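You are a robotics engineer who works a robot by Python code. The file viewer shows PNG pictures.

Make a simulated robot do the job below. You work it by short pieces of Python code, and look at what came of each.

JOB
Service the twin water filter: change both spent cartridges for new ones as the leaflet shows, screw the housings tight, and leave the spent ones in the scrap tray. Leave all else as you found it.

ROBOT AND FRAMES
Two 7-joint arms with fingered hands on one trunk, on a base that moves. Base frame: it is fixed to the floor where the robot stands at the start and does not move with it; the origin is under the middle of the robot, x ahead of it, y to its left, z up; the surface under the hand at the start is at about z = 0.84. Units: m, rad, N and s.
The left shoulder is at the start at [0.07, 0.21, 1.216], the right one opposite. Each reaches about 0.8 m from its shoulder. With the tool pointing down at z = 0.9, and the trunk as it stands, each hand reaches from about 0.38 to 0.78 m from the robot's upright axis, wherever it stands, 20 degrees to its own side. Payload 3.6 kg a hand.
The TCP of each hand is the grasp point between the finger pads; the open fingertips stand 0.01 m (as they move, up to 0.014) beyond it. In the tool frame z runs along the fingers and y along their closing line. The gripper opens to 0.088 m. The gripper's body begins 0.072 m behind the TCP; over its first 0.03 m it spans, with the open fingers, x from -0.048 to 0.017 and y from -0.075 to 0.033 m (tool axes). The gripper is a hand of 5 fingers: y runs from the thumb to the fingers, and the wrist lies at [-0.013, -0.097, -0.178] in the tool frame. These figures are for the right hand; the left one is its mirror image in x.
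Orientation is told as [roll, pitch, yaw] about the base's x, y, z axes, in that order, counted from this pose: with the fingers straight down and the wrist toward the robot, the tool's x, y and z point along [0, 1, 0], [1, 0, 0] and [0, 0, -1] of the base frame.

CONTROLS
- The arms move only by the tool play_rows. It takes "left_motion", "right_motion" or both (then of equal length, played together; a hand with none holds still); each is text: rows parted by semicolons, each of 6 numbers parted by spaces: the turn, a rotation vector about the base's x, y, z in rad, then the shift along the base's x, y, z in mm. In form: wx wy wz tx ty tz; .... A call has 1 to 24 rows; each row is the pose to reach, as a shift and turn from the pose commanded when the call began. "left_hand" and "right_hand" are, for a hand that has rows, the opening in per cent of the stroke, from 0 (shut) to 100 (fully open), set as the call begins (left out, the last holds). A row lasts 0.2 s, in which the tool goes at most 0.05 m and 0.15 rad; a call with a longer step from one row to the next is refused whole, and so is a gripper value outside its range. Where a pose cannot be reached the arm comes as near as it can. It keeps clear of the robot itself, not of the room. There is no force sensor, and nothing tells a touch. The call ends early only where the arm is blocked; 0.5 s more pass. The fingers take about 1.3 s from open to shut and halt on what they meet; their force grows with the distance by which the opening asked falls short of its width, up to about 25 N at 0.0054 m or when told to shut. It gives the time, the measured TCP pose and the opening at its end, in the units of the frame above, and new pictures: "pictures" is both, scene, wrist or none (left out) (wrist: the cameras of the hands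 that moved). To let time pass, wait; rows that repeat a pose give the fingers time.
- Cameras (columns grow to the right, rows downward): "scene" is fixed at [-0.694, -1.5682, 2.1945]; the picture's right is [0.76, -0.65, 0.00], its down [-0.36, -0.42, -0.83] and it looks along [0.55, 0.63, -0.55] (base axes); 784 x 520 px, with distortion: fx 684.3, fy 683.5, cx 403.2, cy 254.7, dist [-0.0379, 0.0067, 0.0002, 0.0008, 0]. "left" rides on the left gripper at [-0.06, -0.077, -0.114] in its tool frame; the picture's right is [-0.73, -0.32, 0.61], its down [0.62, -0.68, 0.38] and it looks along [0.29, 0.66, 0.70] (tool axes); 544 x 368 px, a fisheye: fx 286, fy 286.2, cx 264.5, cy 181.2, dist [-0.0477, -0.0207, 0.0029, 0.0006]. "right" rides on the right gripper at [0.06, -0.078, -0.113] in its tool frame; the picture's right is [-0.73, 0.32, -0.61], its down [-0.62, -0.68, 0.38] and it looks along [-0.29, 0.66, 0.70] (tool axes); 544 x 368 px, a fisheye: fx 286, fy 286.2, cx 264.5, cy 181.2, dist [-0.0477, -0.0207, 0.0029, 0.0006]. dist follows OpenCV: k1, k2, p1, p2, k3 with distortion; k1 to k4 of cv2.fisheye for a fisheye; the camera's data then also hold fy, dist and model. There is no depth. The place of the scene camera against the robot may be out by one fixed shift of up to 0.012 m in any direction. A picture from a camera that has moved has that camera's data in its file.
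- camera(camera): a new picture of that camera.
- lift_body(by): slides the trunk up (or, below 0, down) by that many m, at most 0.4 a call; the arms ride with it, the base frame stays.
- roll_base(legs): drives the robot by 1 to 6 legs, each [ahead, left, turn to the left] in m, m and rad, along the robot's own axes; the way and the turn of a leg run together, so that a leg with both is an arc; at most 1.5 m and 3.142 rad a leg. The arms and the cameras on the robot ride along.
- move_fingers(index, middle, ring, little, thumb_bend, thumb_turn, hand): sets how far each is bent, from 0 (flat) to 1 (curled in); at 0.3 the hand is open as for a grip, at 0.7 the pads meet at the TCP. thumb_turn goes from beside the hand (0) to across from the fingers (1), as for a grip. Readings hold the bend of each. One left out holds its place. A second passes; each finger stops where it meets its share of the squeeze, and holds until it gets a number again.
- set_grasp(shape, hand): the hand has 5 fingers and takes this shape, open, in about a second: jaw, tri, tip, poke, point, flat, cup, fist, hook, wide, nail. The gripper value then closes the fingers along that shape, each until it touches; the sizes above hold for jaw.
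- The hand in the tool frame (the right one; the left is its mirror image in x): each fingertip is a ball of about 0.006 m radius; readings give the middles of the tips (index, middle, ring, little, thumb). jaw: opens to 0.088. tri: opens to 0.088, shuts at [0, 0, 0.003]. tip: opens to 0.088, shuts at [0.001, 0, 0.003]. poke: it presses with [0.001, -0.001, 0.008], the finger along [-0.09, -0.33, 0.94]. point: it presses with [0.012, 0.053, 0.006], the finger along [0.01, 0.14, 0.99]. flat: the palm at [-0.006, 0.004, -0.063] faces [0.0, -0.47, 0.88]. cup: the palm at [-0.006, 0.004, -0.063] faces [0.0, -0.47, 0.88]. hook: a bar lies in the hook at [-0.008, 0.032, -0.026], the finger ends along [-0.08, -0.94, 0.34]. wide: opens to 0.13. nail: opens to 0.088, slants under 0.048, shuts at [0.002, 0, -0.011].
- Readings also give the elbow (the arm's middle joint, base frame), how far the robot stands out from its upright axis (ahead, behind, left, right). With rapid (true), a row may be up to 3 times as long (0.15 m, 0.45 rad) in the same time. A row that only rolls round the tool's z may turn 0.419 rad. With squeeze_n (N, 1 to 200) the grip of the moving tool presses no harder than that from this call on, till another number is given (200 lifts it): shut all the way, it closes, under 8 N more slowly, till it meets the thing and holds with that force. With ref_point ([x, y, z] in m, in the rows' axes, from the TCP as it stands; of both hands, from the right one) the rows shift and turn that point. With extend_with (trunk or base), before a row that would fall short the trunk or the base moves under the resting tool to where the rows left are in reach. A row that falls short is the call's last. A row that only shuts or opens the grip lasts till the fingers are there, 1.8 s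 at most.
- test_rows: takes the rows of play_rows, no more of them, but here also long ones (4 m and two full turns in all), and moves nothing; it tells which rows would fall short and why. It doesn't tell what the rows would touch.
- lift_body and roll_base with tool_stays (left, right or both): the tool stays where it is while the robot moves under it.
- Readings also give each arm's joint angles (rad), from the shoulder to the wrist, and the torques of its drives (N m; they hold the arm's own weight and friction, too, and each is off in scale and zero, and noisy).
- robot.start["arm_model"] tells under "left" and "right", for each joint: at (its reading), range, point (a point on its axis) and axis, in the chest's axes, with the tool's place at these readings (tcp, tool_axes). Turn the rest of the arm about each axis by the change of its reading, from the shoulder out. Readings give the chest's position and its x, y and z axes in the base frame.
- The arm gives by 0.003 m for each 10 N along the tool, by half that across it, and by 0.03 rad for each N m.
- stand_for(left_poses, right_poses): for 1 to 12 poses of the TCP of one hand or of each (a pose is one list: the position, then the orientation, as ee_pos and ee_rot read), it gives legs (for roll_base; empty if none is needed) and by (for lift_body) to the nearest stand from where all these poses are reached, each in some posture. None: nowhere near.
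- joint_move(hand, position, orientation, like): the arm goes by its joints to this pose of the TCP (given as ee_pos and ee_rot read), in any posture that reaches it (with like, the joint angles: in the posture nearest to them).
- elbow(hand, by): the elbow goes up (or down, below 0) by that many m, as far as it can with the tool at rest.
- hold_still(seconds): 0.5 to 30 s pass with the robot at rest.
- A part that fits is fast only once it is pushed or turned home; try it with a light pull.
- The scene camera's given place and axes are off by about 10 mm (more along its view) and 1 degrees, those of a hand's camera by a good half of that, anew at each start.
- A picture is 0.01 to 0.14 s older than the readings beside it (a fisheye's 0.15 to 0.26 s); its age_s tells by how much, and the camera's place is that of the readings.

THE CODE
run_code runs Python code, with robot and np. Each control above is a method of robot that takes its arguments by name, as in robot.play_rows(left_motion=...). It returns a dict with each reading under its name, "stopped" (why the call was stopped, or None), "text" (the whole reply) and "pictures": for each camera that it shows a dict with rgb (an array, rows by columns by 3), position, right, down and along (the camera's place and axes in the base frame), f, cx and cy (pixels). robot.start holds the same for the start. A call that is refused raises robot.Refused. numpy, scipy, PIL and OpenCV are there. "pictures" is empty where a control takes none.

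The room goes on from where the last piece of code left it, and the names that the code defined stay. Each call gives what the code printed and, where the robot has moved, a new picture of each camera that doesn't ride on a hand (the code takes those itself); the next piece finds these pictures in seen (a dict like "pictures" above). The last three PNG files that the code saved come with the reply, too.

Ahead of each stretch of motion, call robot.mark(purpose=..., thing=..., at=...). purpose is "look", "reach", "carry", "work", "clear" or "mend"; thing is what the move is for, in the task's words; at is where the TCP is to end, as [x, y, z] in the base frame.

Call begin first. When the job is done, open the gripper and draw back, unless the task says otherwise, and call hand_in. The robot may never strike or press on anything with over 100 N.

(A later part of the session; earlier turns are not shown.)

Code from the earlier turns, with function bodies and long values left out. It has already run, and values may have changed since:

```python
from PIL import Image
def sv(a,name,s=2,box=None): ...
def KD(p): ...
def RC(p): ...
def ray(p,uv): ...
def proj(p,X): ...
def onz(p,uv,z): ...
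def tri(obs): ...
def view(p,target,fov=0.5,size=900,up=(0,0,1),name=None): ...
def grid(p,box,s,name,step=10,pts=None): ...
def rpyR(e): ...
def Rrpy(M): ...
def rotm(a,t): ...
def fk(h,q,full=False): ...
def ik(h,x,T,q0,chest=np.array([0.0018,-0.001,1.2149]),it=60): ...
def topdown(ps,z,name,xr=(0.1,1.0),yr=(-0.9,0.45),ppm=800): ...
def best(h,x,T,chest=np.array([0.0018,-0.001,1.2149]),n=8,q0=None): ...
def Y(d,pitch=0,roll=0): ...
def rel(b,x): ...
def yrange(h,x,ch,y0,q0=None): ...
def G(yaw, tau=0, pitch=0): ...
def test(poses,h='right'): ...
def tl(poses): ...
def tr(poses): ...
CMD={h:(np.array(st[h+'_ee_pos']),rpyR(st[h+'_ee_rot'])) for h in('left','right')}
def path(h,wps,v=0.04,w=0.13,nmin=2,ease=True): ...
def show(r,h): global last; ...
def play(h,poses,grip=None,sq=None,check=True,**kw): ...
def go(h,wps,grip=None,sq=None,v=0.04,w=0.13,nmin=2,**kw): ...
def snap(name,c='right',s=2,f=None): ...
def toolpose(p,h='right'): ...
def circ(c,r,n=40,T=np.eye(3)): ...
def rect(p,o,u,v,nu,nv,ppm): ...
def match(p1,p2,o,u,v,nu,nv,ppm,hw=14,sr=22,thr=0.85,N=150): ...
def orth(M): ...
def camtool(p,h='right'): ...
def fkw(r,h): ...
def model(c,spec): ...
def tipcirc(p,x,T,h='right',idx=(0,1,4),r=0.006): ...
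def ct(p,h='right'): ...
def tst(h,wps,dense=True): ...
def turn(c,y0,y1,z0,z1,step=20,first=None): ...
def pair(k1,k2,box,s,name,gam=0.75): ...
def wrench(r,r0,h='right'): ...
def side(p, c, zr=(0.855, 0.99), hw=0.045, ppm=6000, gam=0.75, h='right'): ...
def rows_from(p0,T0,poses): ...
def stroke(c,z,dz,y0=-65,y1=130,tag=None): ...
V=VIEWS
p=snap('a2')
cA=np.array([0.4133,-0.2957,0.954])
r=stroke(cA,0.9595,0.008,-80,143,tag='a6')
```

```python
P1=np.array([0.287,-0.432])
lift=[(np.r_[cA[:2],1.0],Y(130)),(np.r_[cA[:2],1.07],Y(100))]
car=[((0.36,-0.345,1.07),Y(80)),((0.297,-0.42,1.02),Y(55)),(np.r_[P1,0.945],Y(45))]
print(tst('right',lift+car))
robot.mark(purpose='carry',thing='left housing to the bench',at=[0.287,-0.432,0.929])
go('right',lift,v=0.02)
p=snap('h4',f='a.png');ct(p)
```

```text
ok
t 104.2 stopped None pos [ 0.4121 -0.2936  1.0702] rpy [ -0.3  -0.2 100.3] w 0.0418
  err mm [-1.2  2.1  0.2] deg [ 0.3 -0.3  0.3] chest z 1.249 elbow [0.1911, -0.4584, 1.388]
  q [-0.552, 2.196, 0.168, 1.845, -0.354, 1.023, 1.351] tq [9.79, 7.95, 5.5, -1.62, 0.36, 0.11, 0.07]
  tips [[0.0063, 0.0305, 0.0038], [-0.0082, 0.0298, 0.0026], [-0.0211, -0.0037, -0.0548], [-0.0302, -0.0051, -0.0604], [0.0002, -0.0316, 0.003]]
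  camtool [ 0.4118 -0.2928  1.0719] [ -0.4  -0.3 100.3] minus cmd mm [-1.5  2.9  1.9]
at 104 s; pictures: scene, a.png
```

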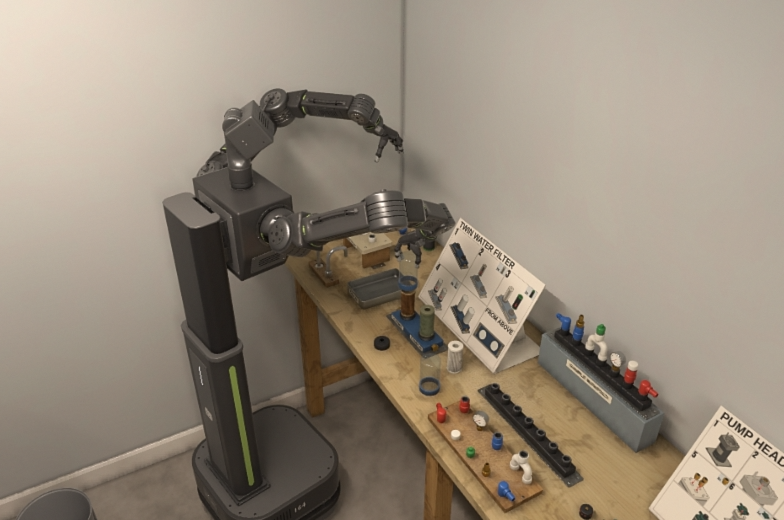

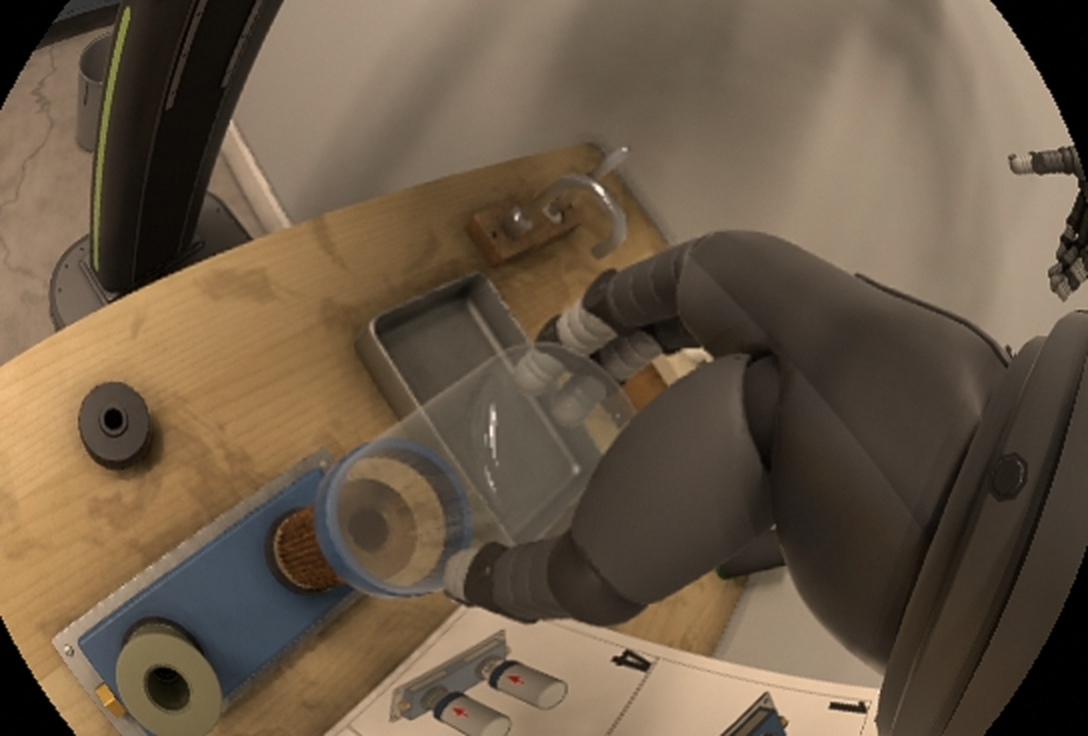

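```python
ps=path('right',car,v=0.04)+[(np.r_[P1,z],Y(45)) for z in (0.937,0.932,0.929)]
r=play('right',ps)
p=snap('h5',f='a.png');ct(p)
robot.mark(purpose='clear',thing='left housing',at=[0.287,-0.432,0.98])
r=play('right',[(np.r_[P1,0.9285],Y(45))]*4+[(np.r_[P1,0.945],Y(45)),(np.r_[P1,0.98],Y(45))],grip=85)
p=snap('h6',f='b.png');ct(p)
```

```text
t 107.0 stopped None pos [ 0.2859 -0.4314  0.9301] rpy [-0.2 -0.2 45.1] w 0.0419
  err mm [-1.1  0.6  1.1] deg [ 0.  -0.3  0.1] chest z 1.25 elbow [0.044, -0.5065, 1.3418]
  q [0.346, 1.976, -1.248, 2.047, -0.218, 0.374, 1.274] tq [3.44, 11.43, 4.3, -0.14, 0.17, 0.2, 0.05]
  tips [[0.0074, 0.0288, 0.0031], [-0.0082, 0.0298, 0.0026], [-0.0211, -0.0037, -0.0548], [-0.0302, -0.0051, -0.0604], [-0.0019, -0.0321, 0.0017]]
  camtool [ 0.2849 -0.4308  0.9312] [-0.3 -0.2 45.3] minus cmd mm [-2.1  1.2  2.2]
t 109.8 stopped None pos [ 0.2842 -0.4297  0.9802] rpy [-0.3 -0.2 45.1] w 0.0754
  err mm [-2.8  2.3  0.2] deg [-0.1 -0.4  0.1] chest z 1.2498 elbow [0.0336, -0.4873, 1.3816]
  q [0.346, 2.122, -1.178, 2.114, -0.19, 0.45, 1.328] tq [3.03, 10.68, 4.1, -0.87, 0.22, 0.25, 0.04]
  tips [[0.0086, 0.0432, 0.0037], [-0.0081, 0.0443, 0.0034], [-0.021, -0.0062, -0.0474], [-0.0301, -0.0068, -0.0519], [0.0003, -0.0442, 0.0017]]
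  camtool [ 0.2848 -0.4298  0.9826] [-0.3 -0.1 45.3] minus cmd mm [-2.2  2.2  2.6]
at 110 s; pictures: scene, a.png, b.png
```

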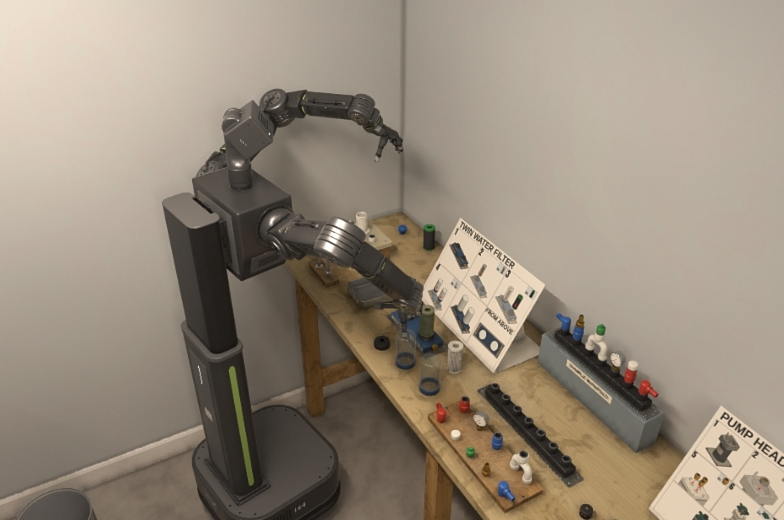

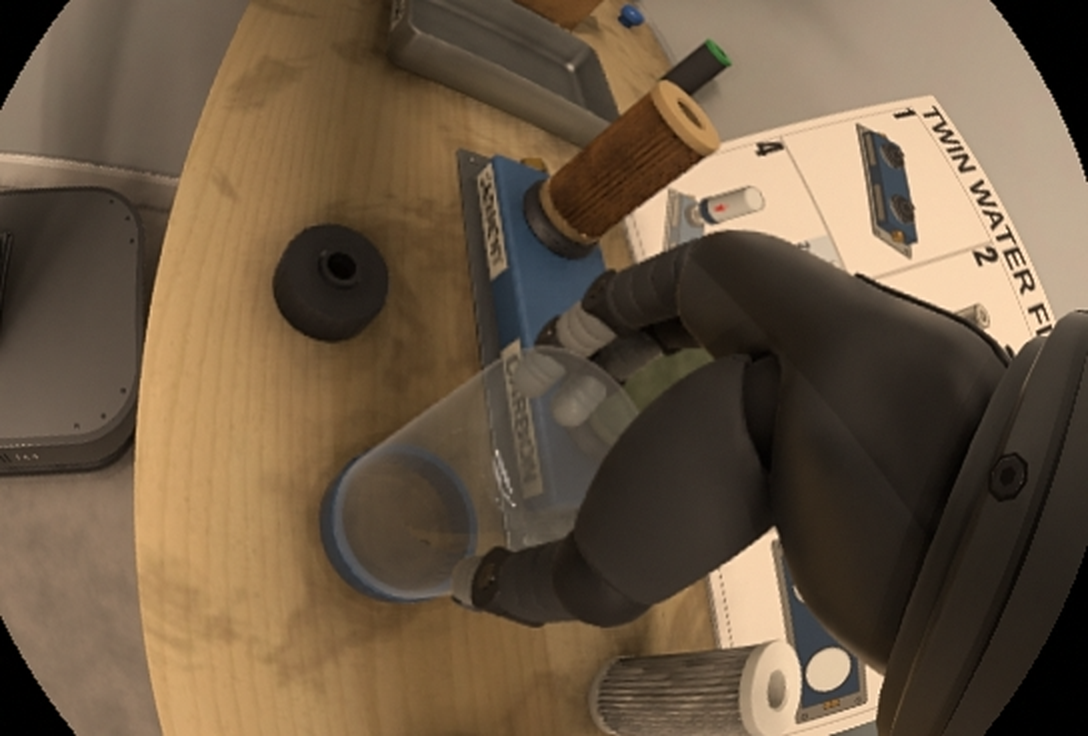

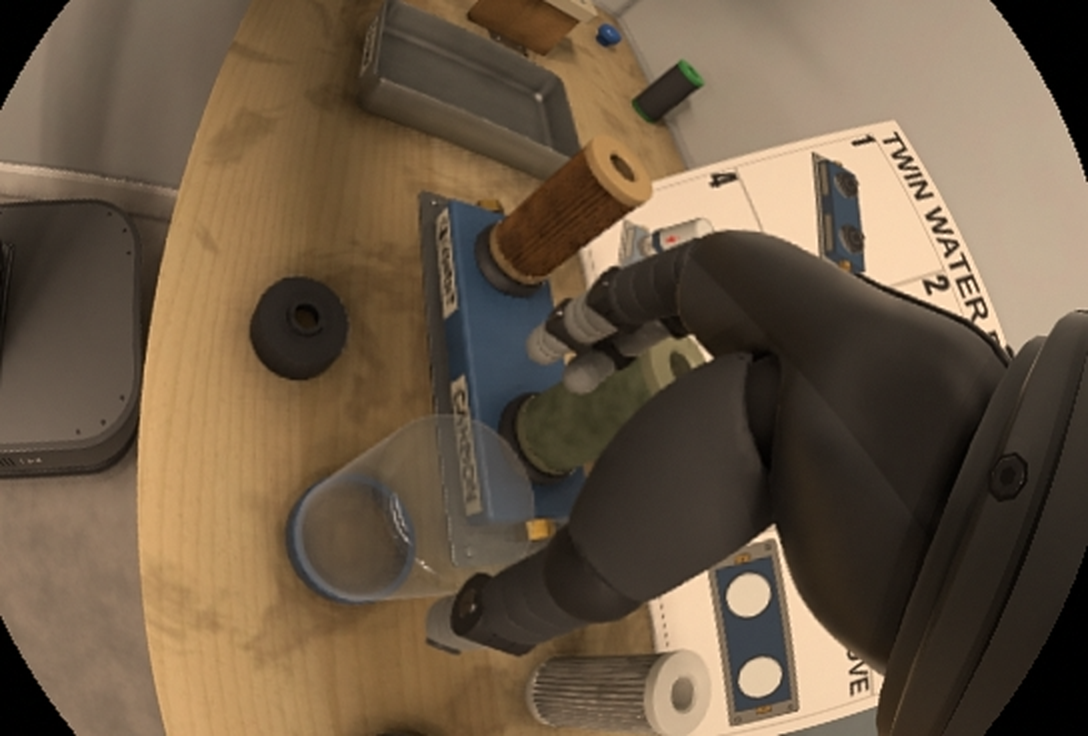

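```python
view(V['h6'],(0.36,-0.1,0.86),0.5,700,name='a.png')
topdown([V['h4'],V['h6'],V['l0']],0.878,'b.png',(0.3,0.62),(-0.25,0.05),1300)
print('white top',tri([(V['r0'],(212.3,291)),(V['h6'],(341.5,348)),(V['h5'],(388.5,345)),(V['h3'],(308,199.5))]))
print('carbon top',tri([(V['l0'],(335.3,190.7)),(V['h6'],(346,35.5)),(V['h5'],(359.5,26))]))
print('A',tri([(V['h6'],(310,82)),(V['h4'],(183,264)),(V['a6a'],(275,228))][:2]))
print('B',tri([(V['h4'],(83.5,343.5)),(V['h1'],(186.5,264)),(V['h3'],(280.5,53))]))
grid(V['h6'],(225,55,340,160),9,'c.png')
```

```text
white top (array([ 0.3745, -0.5436,  0.9315]), [0.0018, 0.0018, 0.0014, 0.0015])
carbon top (array([ 0.7543, -0.0122,  0.9314]), [0.0015, 0.003, 0.003])
A (array([ 0.4078, -0.2947,  0.9724]), [0.0023, 0.0023])
B (array([ 0.3917, -0.4032,  0.968 ]), [0.0018, 0.0024, 0.0014])
at 110 s; pictures: a.png, b.png, c.png
```

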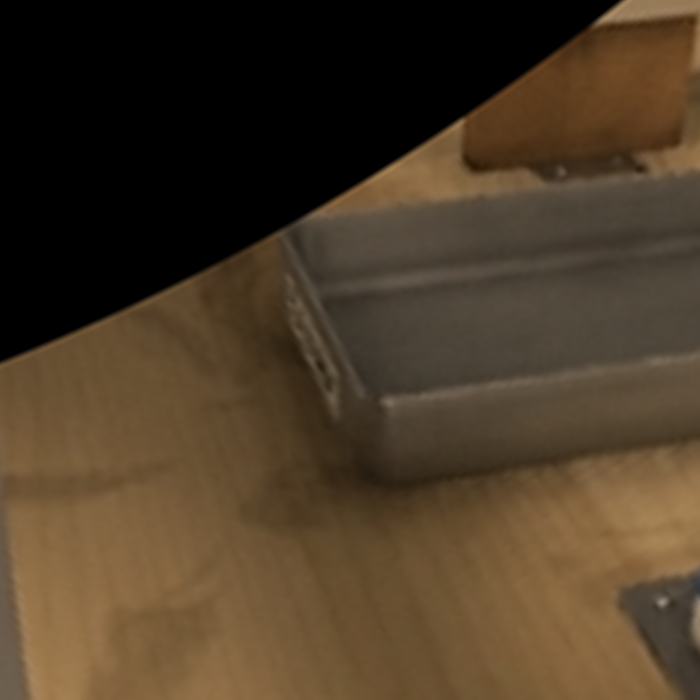

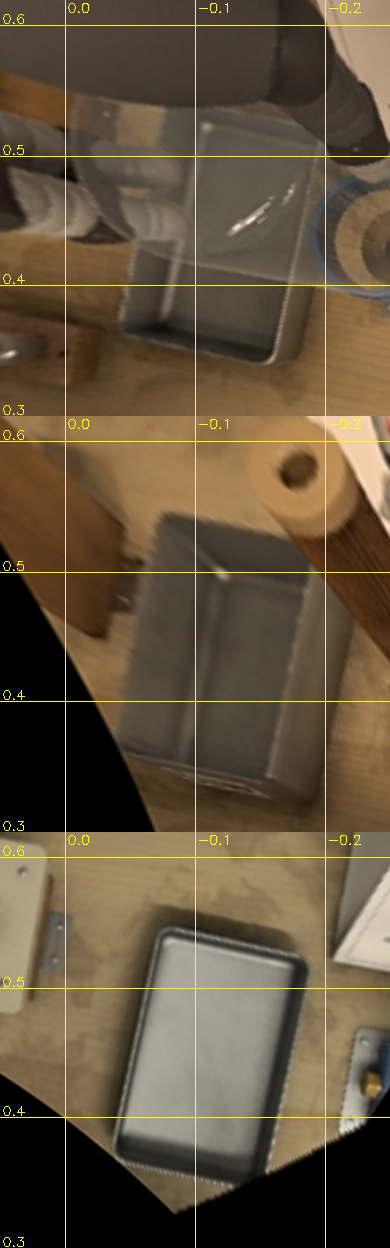

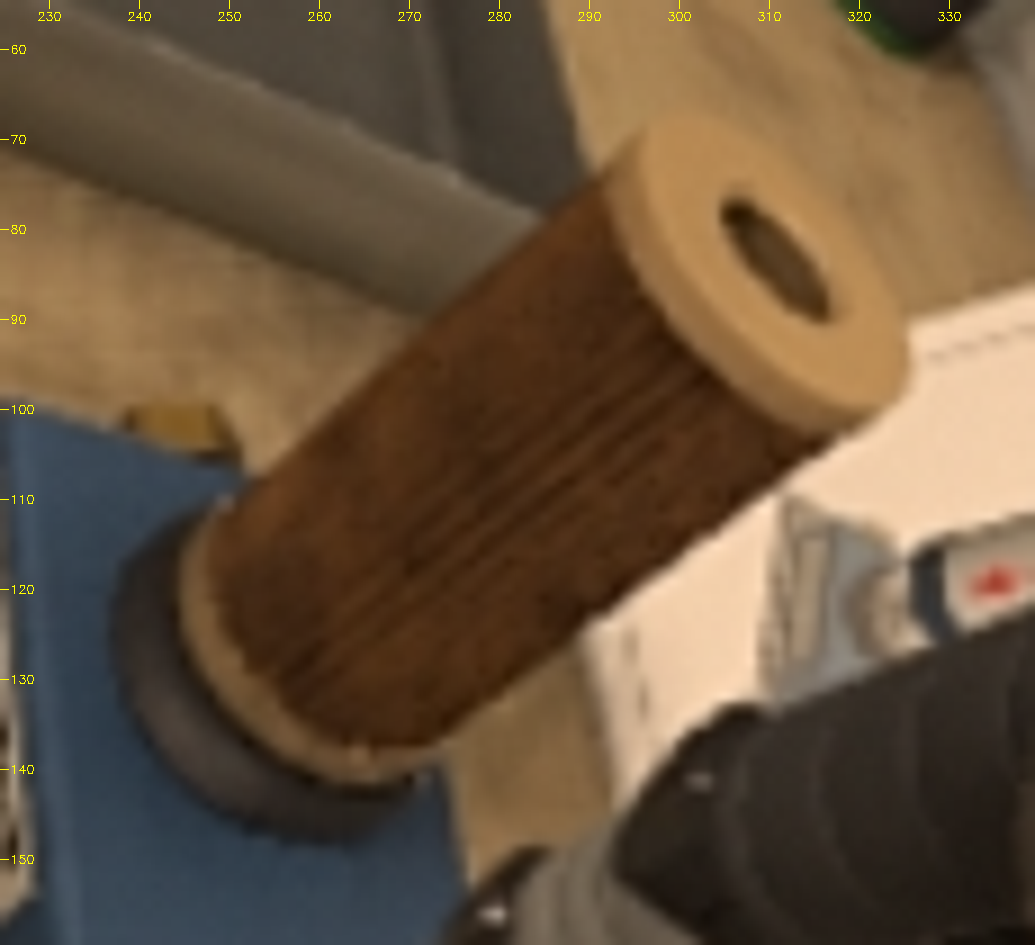

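```python
S1=np.array([0.485,-0.129]);S2=np.array([0.405,-0.115]);cB=np.array([0.3930,-0.4052,0.949])
wp=[((0.35,-0.415,0.995),Y(40)),(np.r_[cB[:2],0.985],Y(35)),(cB,Y(35))]
for y in [20,35,50]:
    w2=[(np.r_[cB[:2],0.99],Y(35)),((0.34,-0.33,0.99),Y(40)),((0.35,-0.23,0.99),Y(45)),(np.r_[S1,0.98],Y(y)),(np.r_[S1,0.915],Y(y))]
    w3=[(np.r_[cA[:2],0.99],Y(35)),(np.r_[S2,0.98],Y(y)),(np.r_[S2,0.915],Y(y))]
    print(y,tst('right',wp+w2),'|',tst('right',wp+w3))
robot.mark(purpose='reach',thing='spent carbon cartridge',at=list(cB))
go('right',wp,grip=75,v=0.035)
p=snap('c0',f='a.png');ct(p)
```

```text
20 ok | FAIL at [ 0.405 -0.115  0.915] yaw 19: (row 14: joint 1, 2 at its end ; short by 0.032 m and 0.0 rad
35 ok | FAIL at [ 0.405 -0.115  0.915] yaw 35: (row 14: joint 1, 2 at its end ; short by 0.013 m and 0.0 rad
50 ok | ok
t 111.6 stopped None pos [ 0.3908 -0.4034  0.9502] rpy [-0.1 -0.5 35.2] w 0.0662
  err mm [-2.2  1.8  1.2] deg [ 0.2 -0.5  0.2] chest z 1.2507 elbow [0.1216, -0.4965, 1.3479]
  q [-0.276, 1.981, -0.506, 1.984, -0.227, 0.199, 1.679] tq [6.9, 10.57, 4.54, -0.42, 0.03, -0.07, 0.04]
  tips [[0.0071, 0.0394, 0.0046], [-0.0074, 0.039, 0.0044], [-0.0207, -0.0056, -0.0465], [-0.0312, -0.0071, -0.0516], [-0.0006, -0.0389, 0.0024]]
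  camtool [ 0.3908 -0.4011  0.9503] [-0.2 -0.4 35.4] minus cmd mm [-2.2  4.1  1.3]
at 112 s; pictures: scene, a.png
```

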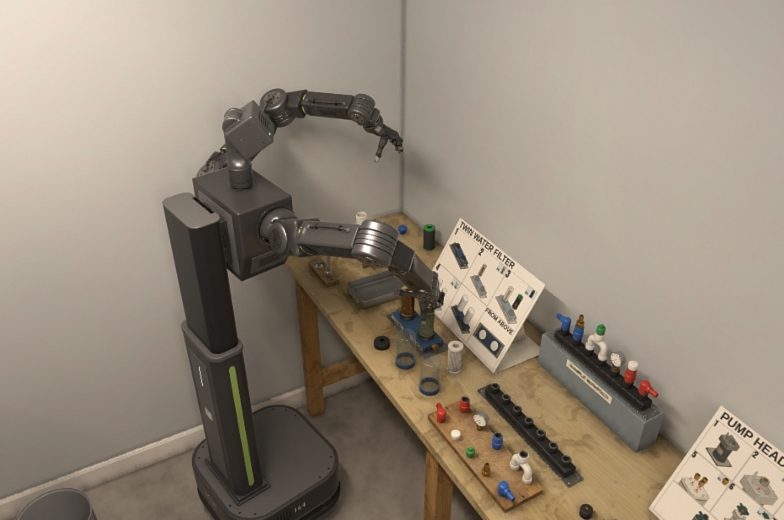

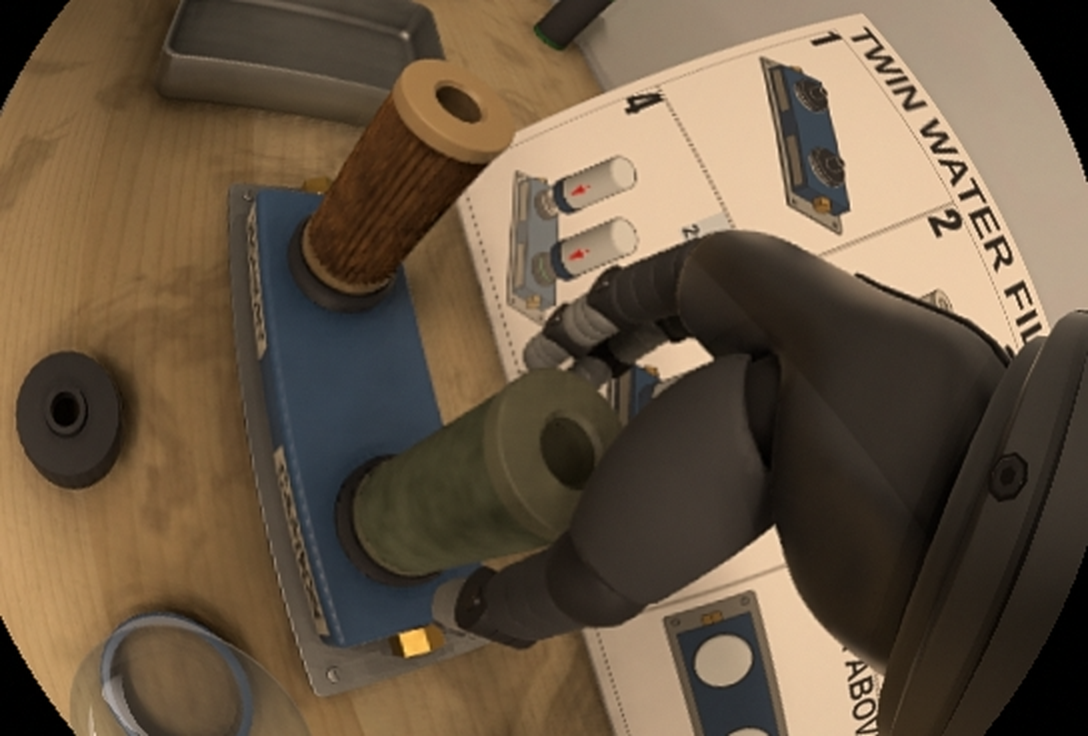

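```python
robot.mark(purpose='work',thing='pull spent carbon cartridge',at=[0.393,-0.405,0.99])
r=play('right',[(cB,Y(35))]*5,grip=0)
p=snap('c1');ct(p)
r=play('right',[(np.r_[cB[:2],z],Y(35)) for z in (0.952,0.956,0.961,0.968,0.978,0.99)])
p=snap('c2');ct(p)
pair('c1','c2',(100,160,330,330),4,'a.png')
```

```text
t 114.2 stopped None pos [ 0.3911 -0.4035  0.9501] rpy [-0.1 -0.5 35.2] w 0.0323
  err mm [-1.9  1.7  1.1] deg [ 0.2 -0.5  0.2] chest z 1.2507 elbow [0.1242, -0.4959, 1.3491]
  q [-0.278, 1.981, -0.504, 1.981, -0.227, 0.201, 1.679] tq [6.72, 10.64, 4.31, -1.04, -0.02, -0.04, 0.02]
  tips [[0.0074, 0.0225, 0.0045], [-0.0081, 0.0233, 0.0034], [-0.021, -0.006, -0.0516], [-0.0303, -0.0071, -0.0575], [0.0003, -0.0259, 0.0023]]
  camtool [ 0.3911 -0.4013  0.9503] [-0.2 -0.4 35.4] minus cmd mm [-1.9  3.9  1.3]
t 116.1 stopped None pos [ 0.3919 -0.4037  0.9901] rpy [-0.1 -0.5 35.2] w 0.0299
  err mm [-1.1  1.5  0.1] deg [ 0.2 -0.5  0.2] chest z 1.2519 elbow [0.1129, -0.482, 1.3798]
  q [-0.141, 2.077, -0.578, 2.03, -0.206, 0.258, 1.728] tq [6.4, 11.8, 5.1, -1.25, 0.1, -0.02, 0.08]
  tips [[0.0071, 0.0218, 0.0041], [-0.0092, 0.0232, 0.0029], [-0.021, -0.0038, -0.0547], [-0.0304, -0.0057, -0.0598], [-0.0004, -0.0244, 0.002]]
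  camtool [ 0.3917 -0.403   0.9911] [-0.2 -0.3 35.4] minus cmd mm [-1.3  2.2  1.1]
at 116 s; pictures: scene, a.png
```

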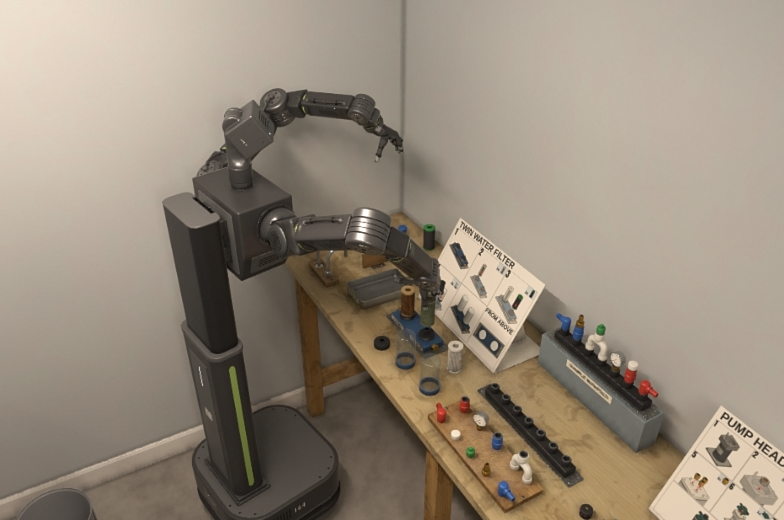

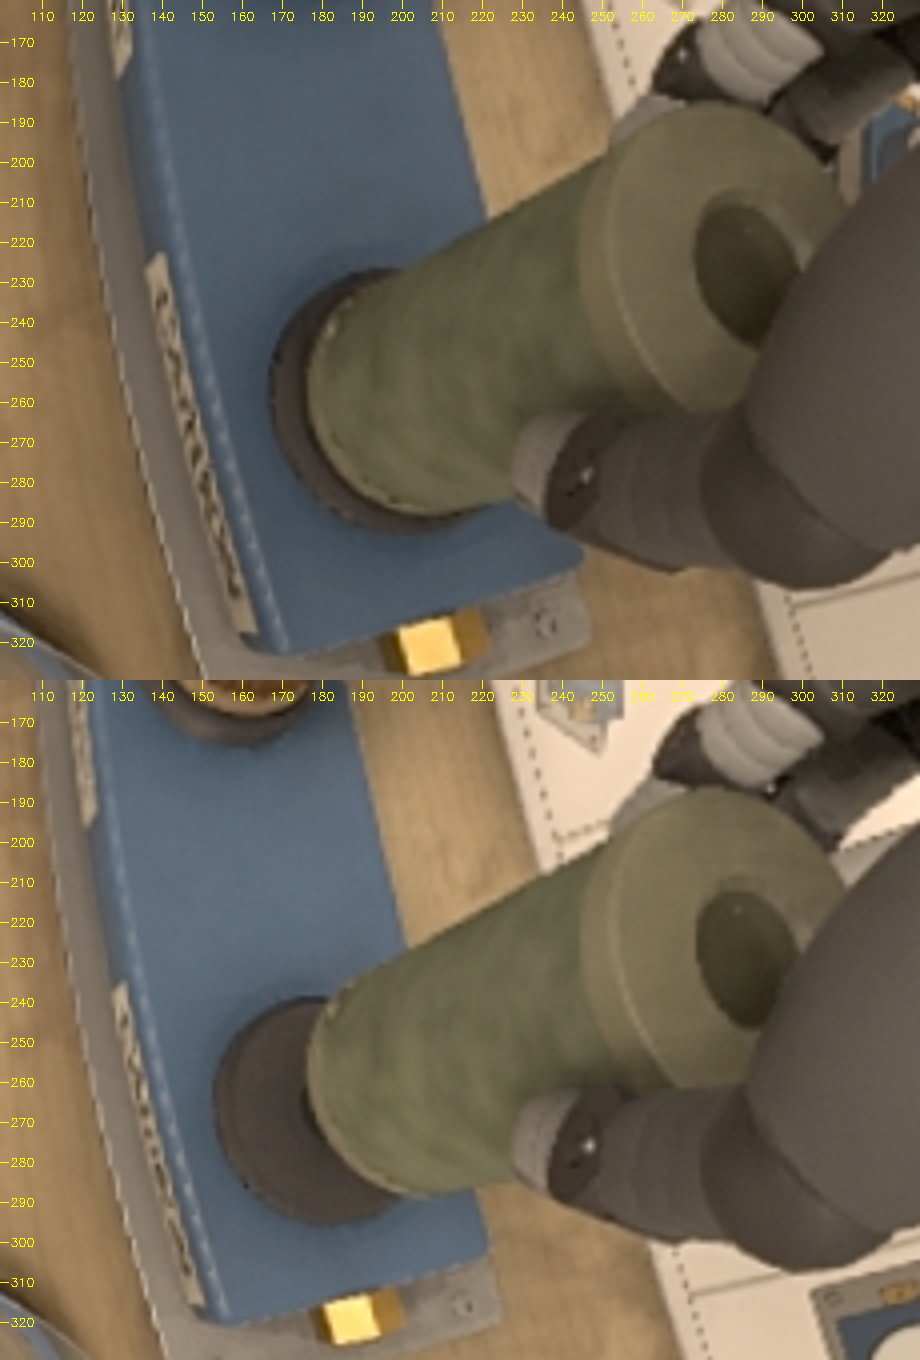

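```python
robot.mark(purpose='carry',thing='spent carbon cartridge to scrap tray',at=[0.485,-0.129,0.916])
ps=path('right',[((0.348,-0.335,0.992),Y(40)),((0.355,-0.24,0.992),Y(45)),((0.46,-0.145,0.982),Y(40)),(np.r_[S1,0.955],Y(38)),(np.r_[S1,0.93],Y(38))],v=0.042)
ps+=[(np.r_[S1,z],Y(38)) for z in (0.922,0.917)]
r=play('right',ps)
p=snap('c3',f='a.png');ct(p)
```

```text
Traceback (most recent call last):
  File "code55", line 5, in <module>
    r=play('right',ps)
  File "code14", line 31, in play
    if 'every row' not in t: raise RuntimeError(t)
                             ^^^^^^^^^^^^^^^^^^^^^
RuntimeError: right hand would fall short: row 11, 12, 13 (row 11: joint 1, 2 at its end (1 is at the shoulder); short by 0.003 m and 0.0 rad; another posture of the arm reaches the last pose; with extend_with the robot looks for a place from which the rows are in reach)
right fingertips at the last pose, as now bent (base frame): [[0.496, -0.109, 0.914], [0.507, -0.121, 0.915], [0.493, -0.147, 0.973], [0.498, -0.155, 0.977], [0.465, -0.143, 0.916]]
at 116 s; pictures: scene
```

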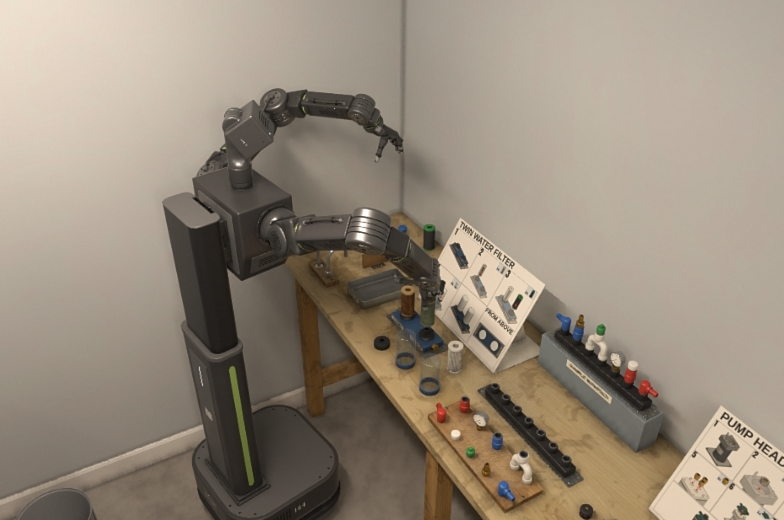

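```python
def trayrows(S,y):
    return path('right',[((0.348,-0.335,0.992),Y(40)),((0.36,-0.24,0.992),Y(45)),(np.r_[S+[-0.025,-0.015],0.982],Y(y)),(np.r_[S,0.955],Y(y)),(np.r_[S,0.93],Y(y))],v=0.042)+[(np.r_[S,z],Y(y)) for z in (0.922,0.916)]
for S_ in [(0.485,-0.140),(0.475,-0.138)]:
    for y in [25,40,55,70]:
        print(S_,y,robot.test_rows(right_motion=rows_from(*CMD['right'],trayrows(np.array(S_),y)))['text'][:140].split('\n')[0])
```

```text
(0.485, -0.14) 25 right hand would fall short: row 10, 11, 12 (row 10: joint 1, 2 at its end (1 is at the shoulder); short by 0.003 m and 0.0 rad; another pos
(0.485, -0.14) 40 right hand would fall short: row 12 (row 12: joint 1, 2 at its end (1 is at the shoulder); short by 0.008 m and 0.0 rad; another posture of 
(0.485, -0.14) 55 right hand would fall short: row 12 (row 12: joint 1, 2 at its end (1 is at the shoulder); short by 0.008 m and 0.0 rad; another posture of 
(0.485, -0.14) 70 right hand would fall short: row 12, 13 (row 12: joint 1, 2 at its end (1 is at the shoulder); short by 0.009 m and 0.0 rad; another posture
(0.475, -0.138) 25 right hand would fall short: row 11, 12 (row 11: joint 1, 2 at its end (1 is at the shoulder); short by 0.009 m and 0.0 rad; another posture
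(0.475, -0.138) 40 right hand would fall short: row 12 (row 12: joint 1, 2 at its end (1 is at the shoulder); short by 0.006 m and 0.0 rad; another posture of 
(0.475, -0.138) 55 right hand would fall short: row 12 (row 12: joint 1, 2 at its end (1 is at the shoulder); short by 0.005 m and 0.0 rad; another posture of 
(0.475, -0.138) 70 right hand would fall short: row 12, 13 (row 12: joint 1, 2 at its end (1 is at the shoulder); short by 0.005 m and 0.0 rad; another posture
at 116 s; pictures: scene
```

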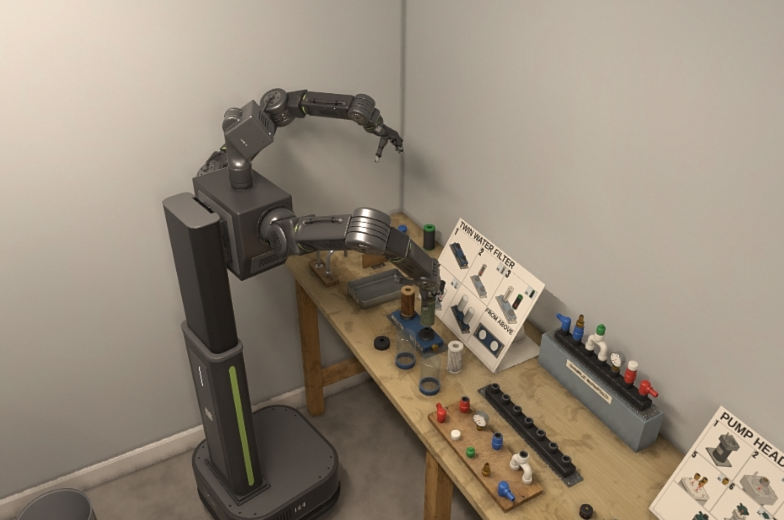

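```python
S1=np.array([0.485,-0.133])
go('right',[((0.348,-0.335,0.992),Y(40)),((0.36,-0.24,0.992),Y(45)),(np.r_[S1+[-0.025,-0.015],0.982],Y(48)),(np.r_[S1,0.958],Y(48))],v=0.042)
p=snap('c3',f='a.png');ct(p)
def lift(by,stay=None):
    kw={'tool_stays':stay} if stay else {}
    r=robot.lift_body(by=by,**kw)
    for h in CMD:
        if stay not in (h,'both'): CMD[h]=(CMD[h][0]+[0,0,by],CMD[h][1])
    show(r,'right');return r
x,T=camtool(p)
grid(p,(60,100,400,368),3,'b.png',step=20,pts=np.vstack([circ(np.r_[x[:2],0.843],0.0215),circ(x+T@[0,0,0.075],0.0215)]))
```

```text
t 119.4 stopped None pos [ 0.4841 -0.1314  0.9577] rpy [-0.1  0.  47.9] w 0.0294
  err mm [-0.9  1.6 -0.3] deg [-0.1 -0.1 -0.1] chest z 1.2491 elbow [0.3115, -0.3692, 1.3591]
  q [-1.056, 2.559, 0.471, 2.0, 0.572, -0.175, 1.36] tq [13.71, 1.46, 4.93, -0.73, -0.23, 0.14, 0.05]
  tips [[0.0071, 0.0207, 0.003], [-0.0092, 0.0232, 0.0029], [-0.021, -0.0038, -0.0547], [-0.0304, -0.0057, -0.0598], [-0.0017, -0.0228, 0.0021]]
  camtool [ 0.4842 -0.1294  0.9578] [-0.1 -0.1 48.1] minus cmd mm [-0.8  3.6 -0.2]
at 119 s; pictures: scene, a.png, b.png
```

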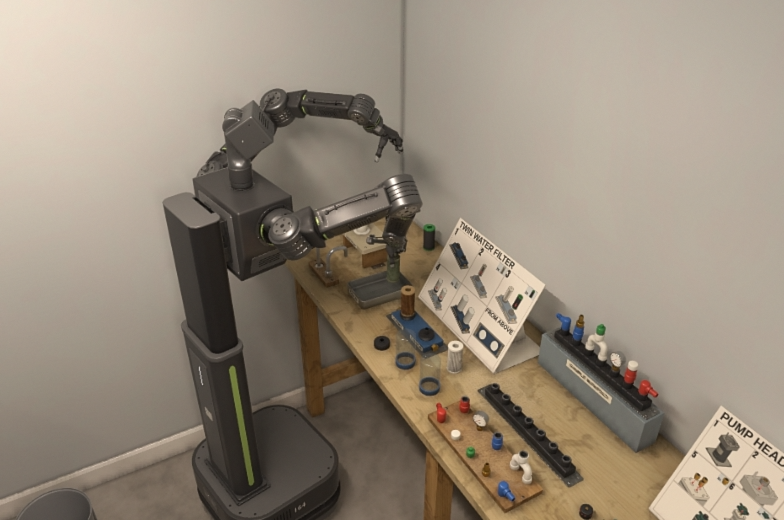

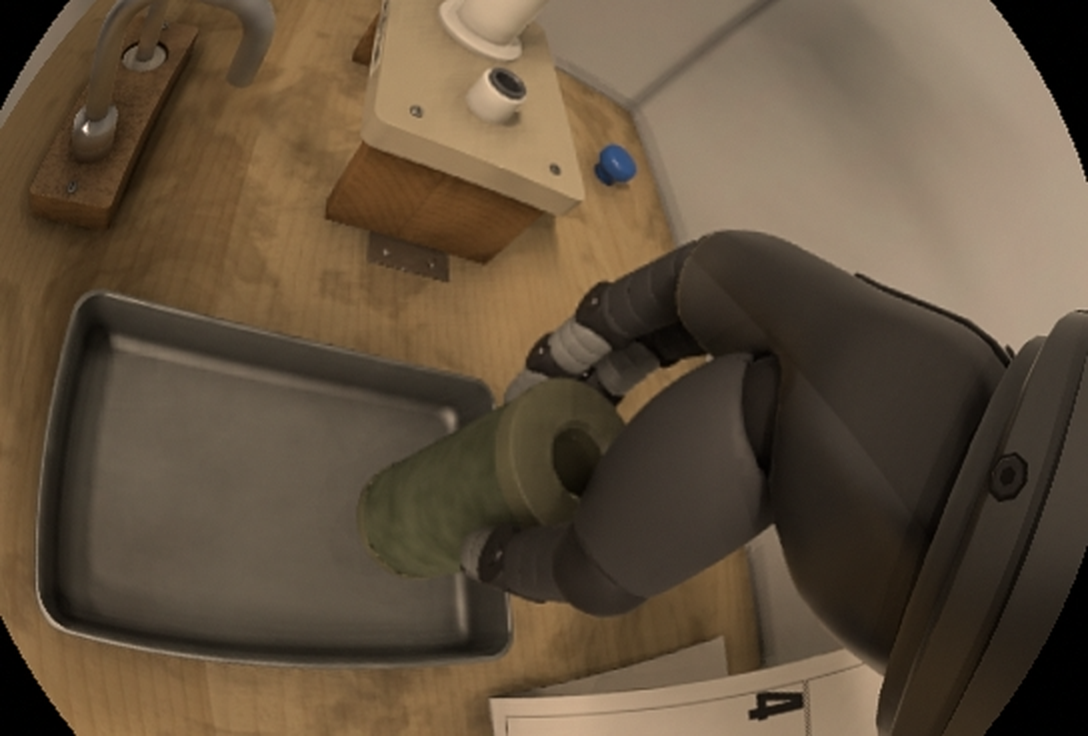

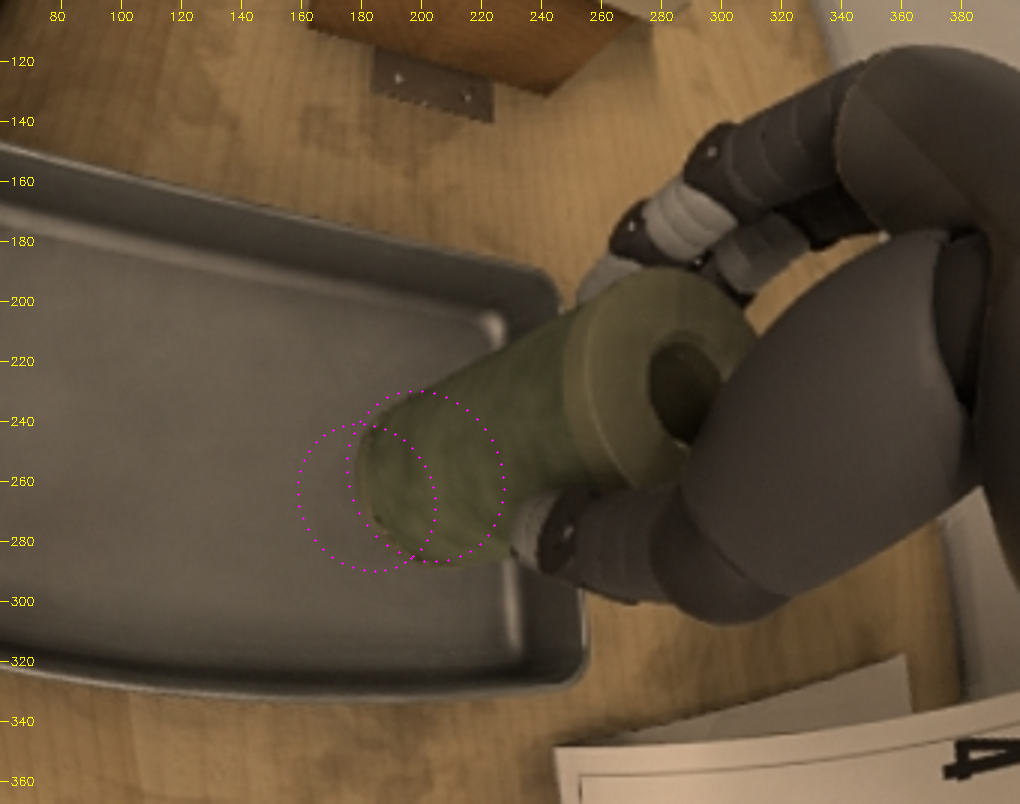

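```python
r0_=lift(-0.03)
r=play('right',[(np.r_[S1,z],Y(48)) for z in (0.921,0.917,0.915)])
p=snap('c4');ct(p);print(wrench(r,r0_))
pair('c3','c4',(100,160,330,330),4,'a.png')
```

```text
t 120.5 stopped None pos [ 0.4847 -0.1311  0.9286] rpy [-0.1 -0.1 47.9] w 0.0294
  err mm [-0.3  1.9  0.6] deg [ 0.  -0.2 -0.1] chest z 1.2215 elbow [0.3109, -0.3671, 1.3248]
  q [-1.063, 2.553, 0.476, 1.998, 0.581, -0.178, 1.344] tq [12.93, 2.01, 5.27, -1.28, -0.16, 0.28, 0.1]
  tips [[0.0071, 0.0207, 0.003], [-0.0092, 0.0232, 0.0029], [-0.021, -0.0038, -0.0547], [-0.0304, -0.0057, -0.0598], [-0.0017, -0.0228, 0.0021]]
t 121.4 stopped None pos [ 0.4856 -0.1322  0.9161] rpy [-0.1  0.  47.9] w 0.0293
  err mm [0.6 0.8 1.1] deg [-0.1 -0.1 -0.1] chest z 1.2215 elbow [0.3163, -0.3734, 1.3133]
  q [-1.117, 2.539, 0.504, 1.981, 0.559, -0.195, 1.335] tq [12.43, 2.26, 4.94, -1.28, -0.2, -0.03, 0.06]
  tips [[0.0071, 0.0207, 0.003], [-0.0071, 0.0234, 0.0027], [-0.021, -0.0038, -0.0547], [-0.0304, -0.0057, -0.0598], [0.0003, -0.0244, 0.0032]]
  camtool [ 0.4849 -0.1299  0.9158] [-0.1 -0.1 47.9] minus cmd mm [-0.1  3.1  0.8]
[-0.22  0.95 -1.74 -0.28 -0.27 -0.22]
at 121 s; pictures: scene, a.png
```

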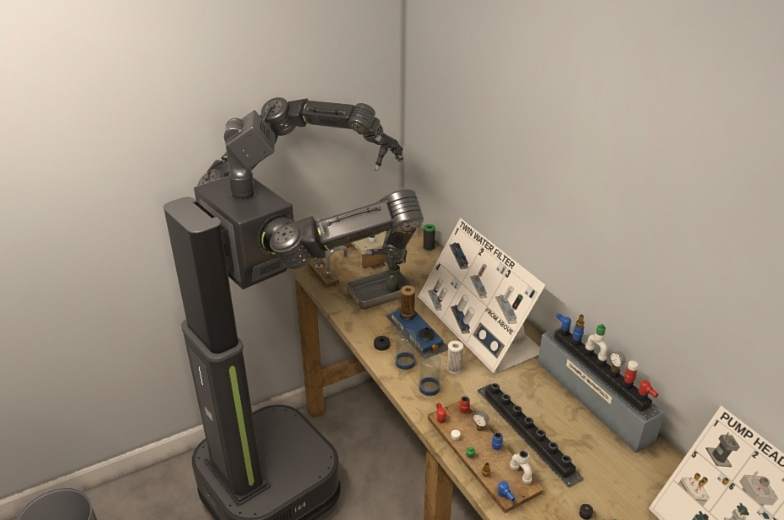

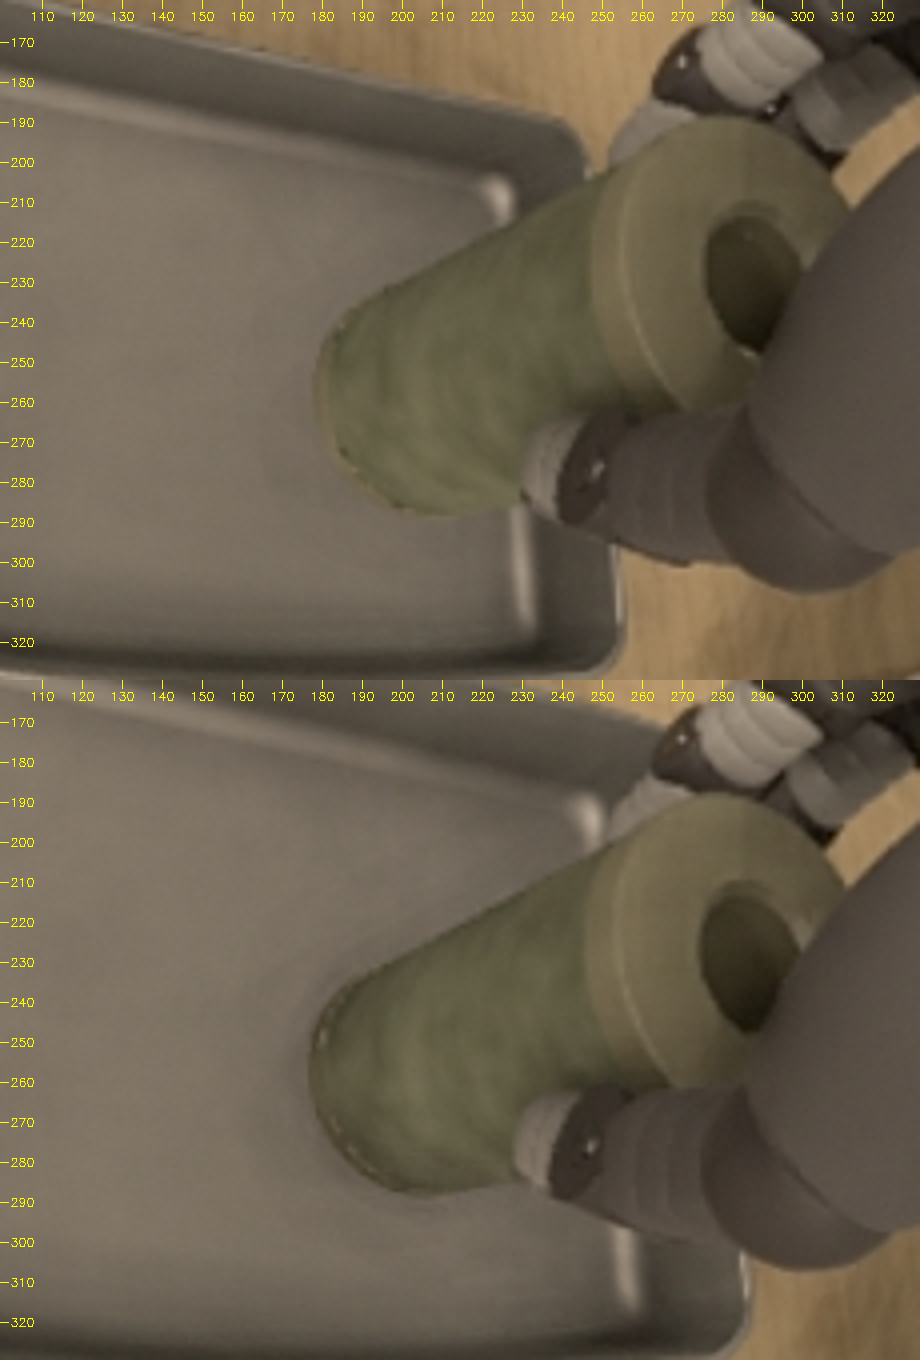

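```python
robot.mark(purpose='clear',thing='spent carbon cartridge',at=[0.485,-0.133,0.96])
r=play('right',[(np.r_[S1,0.915],Y(48))]*4+[(np.r_[S1,0.93],Y(48)),(np.r_[S1,0.955],Y(48))],grip=75)
p=snap('c5',f='b.png')
cA=np.array([0.4135,-0.2957,0.949])
robot.mark(purpose='reach',thing='spent sediment cartridge',at=list(cA))
go('right',[((0.46,-0.19,0.993),Y(46)),((0.42,-0.285,0.99),Y(45)),(np.r_[cA[:2],0.975],Y(45)),(cA,Y(45))],v=0.04)
p=snap('d0',f='a.png');ct(p)
```

```text
t 124.1 stopped None pos [ 0.4845 -0.1307  0.9548] rpy [-0.2 -0.1 47.9] w 0.0681
  err mm [-0.5  2.3 -0.2] deg [-0.  -0.2 -0.1] chest z 1.2207 elbow [0.2999, -0.3648, 1.3499]
  q [-0.965, 2.562, 0.452, 2.033, 0.775, -0.157, 1.201] tq [12.86, 2.44, 4.52, -1.26, -0.09, 0.28, 0.05]
  tips [[0.0079, 0.0392, 0.0038], [-0.0082, 0.0386, 0.004], [-0.0212, -0.0058, -0.0469], [-0.0294, -0.0067, -0.0512], [-0.0001, -0.0397, 0.0029]]
t 126.1 stopped None pos [ 0.4117 -0.2947  0.9495] rpy [-0.2 -0.5 45.3] w 0.0681
  err mm [-1.8  1.   0.5] deg [ 0.2 -0.4  0.3] chest z 1.2199 elbow [0.1945, -0.4502, 1.364]
  q [-0.569, 2.253, -0.157, 2.154, 0.642, 0.093, 0.979] tq [8.3, 6.77, 4.09, -0.9, -0.07, 0.3, 0.05]
  tips [[0.0079, 0.0392, 0.0038], [-0.0082, 0.0386, 0.004], [-0.0212, -0.0058, -0.0469], [-0.0294, -0.0067, -0.0512], [-0.0001, -0.0397, 0.0029]]
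  camtool [ 0.4126 -0.2943  0.9508] [-0.1 -0.3 45.6] minus cmd mm [-0.9  1.4  1.8]
at 126 s; pictures: scene, b.png, a.png
```

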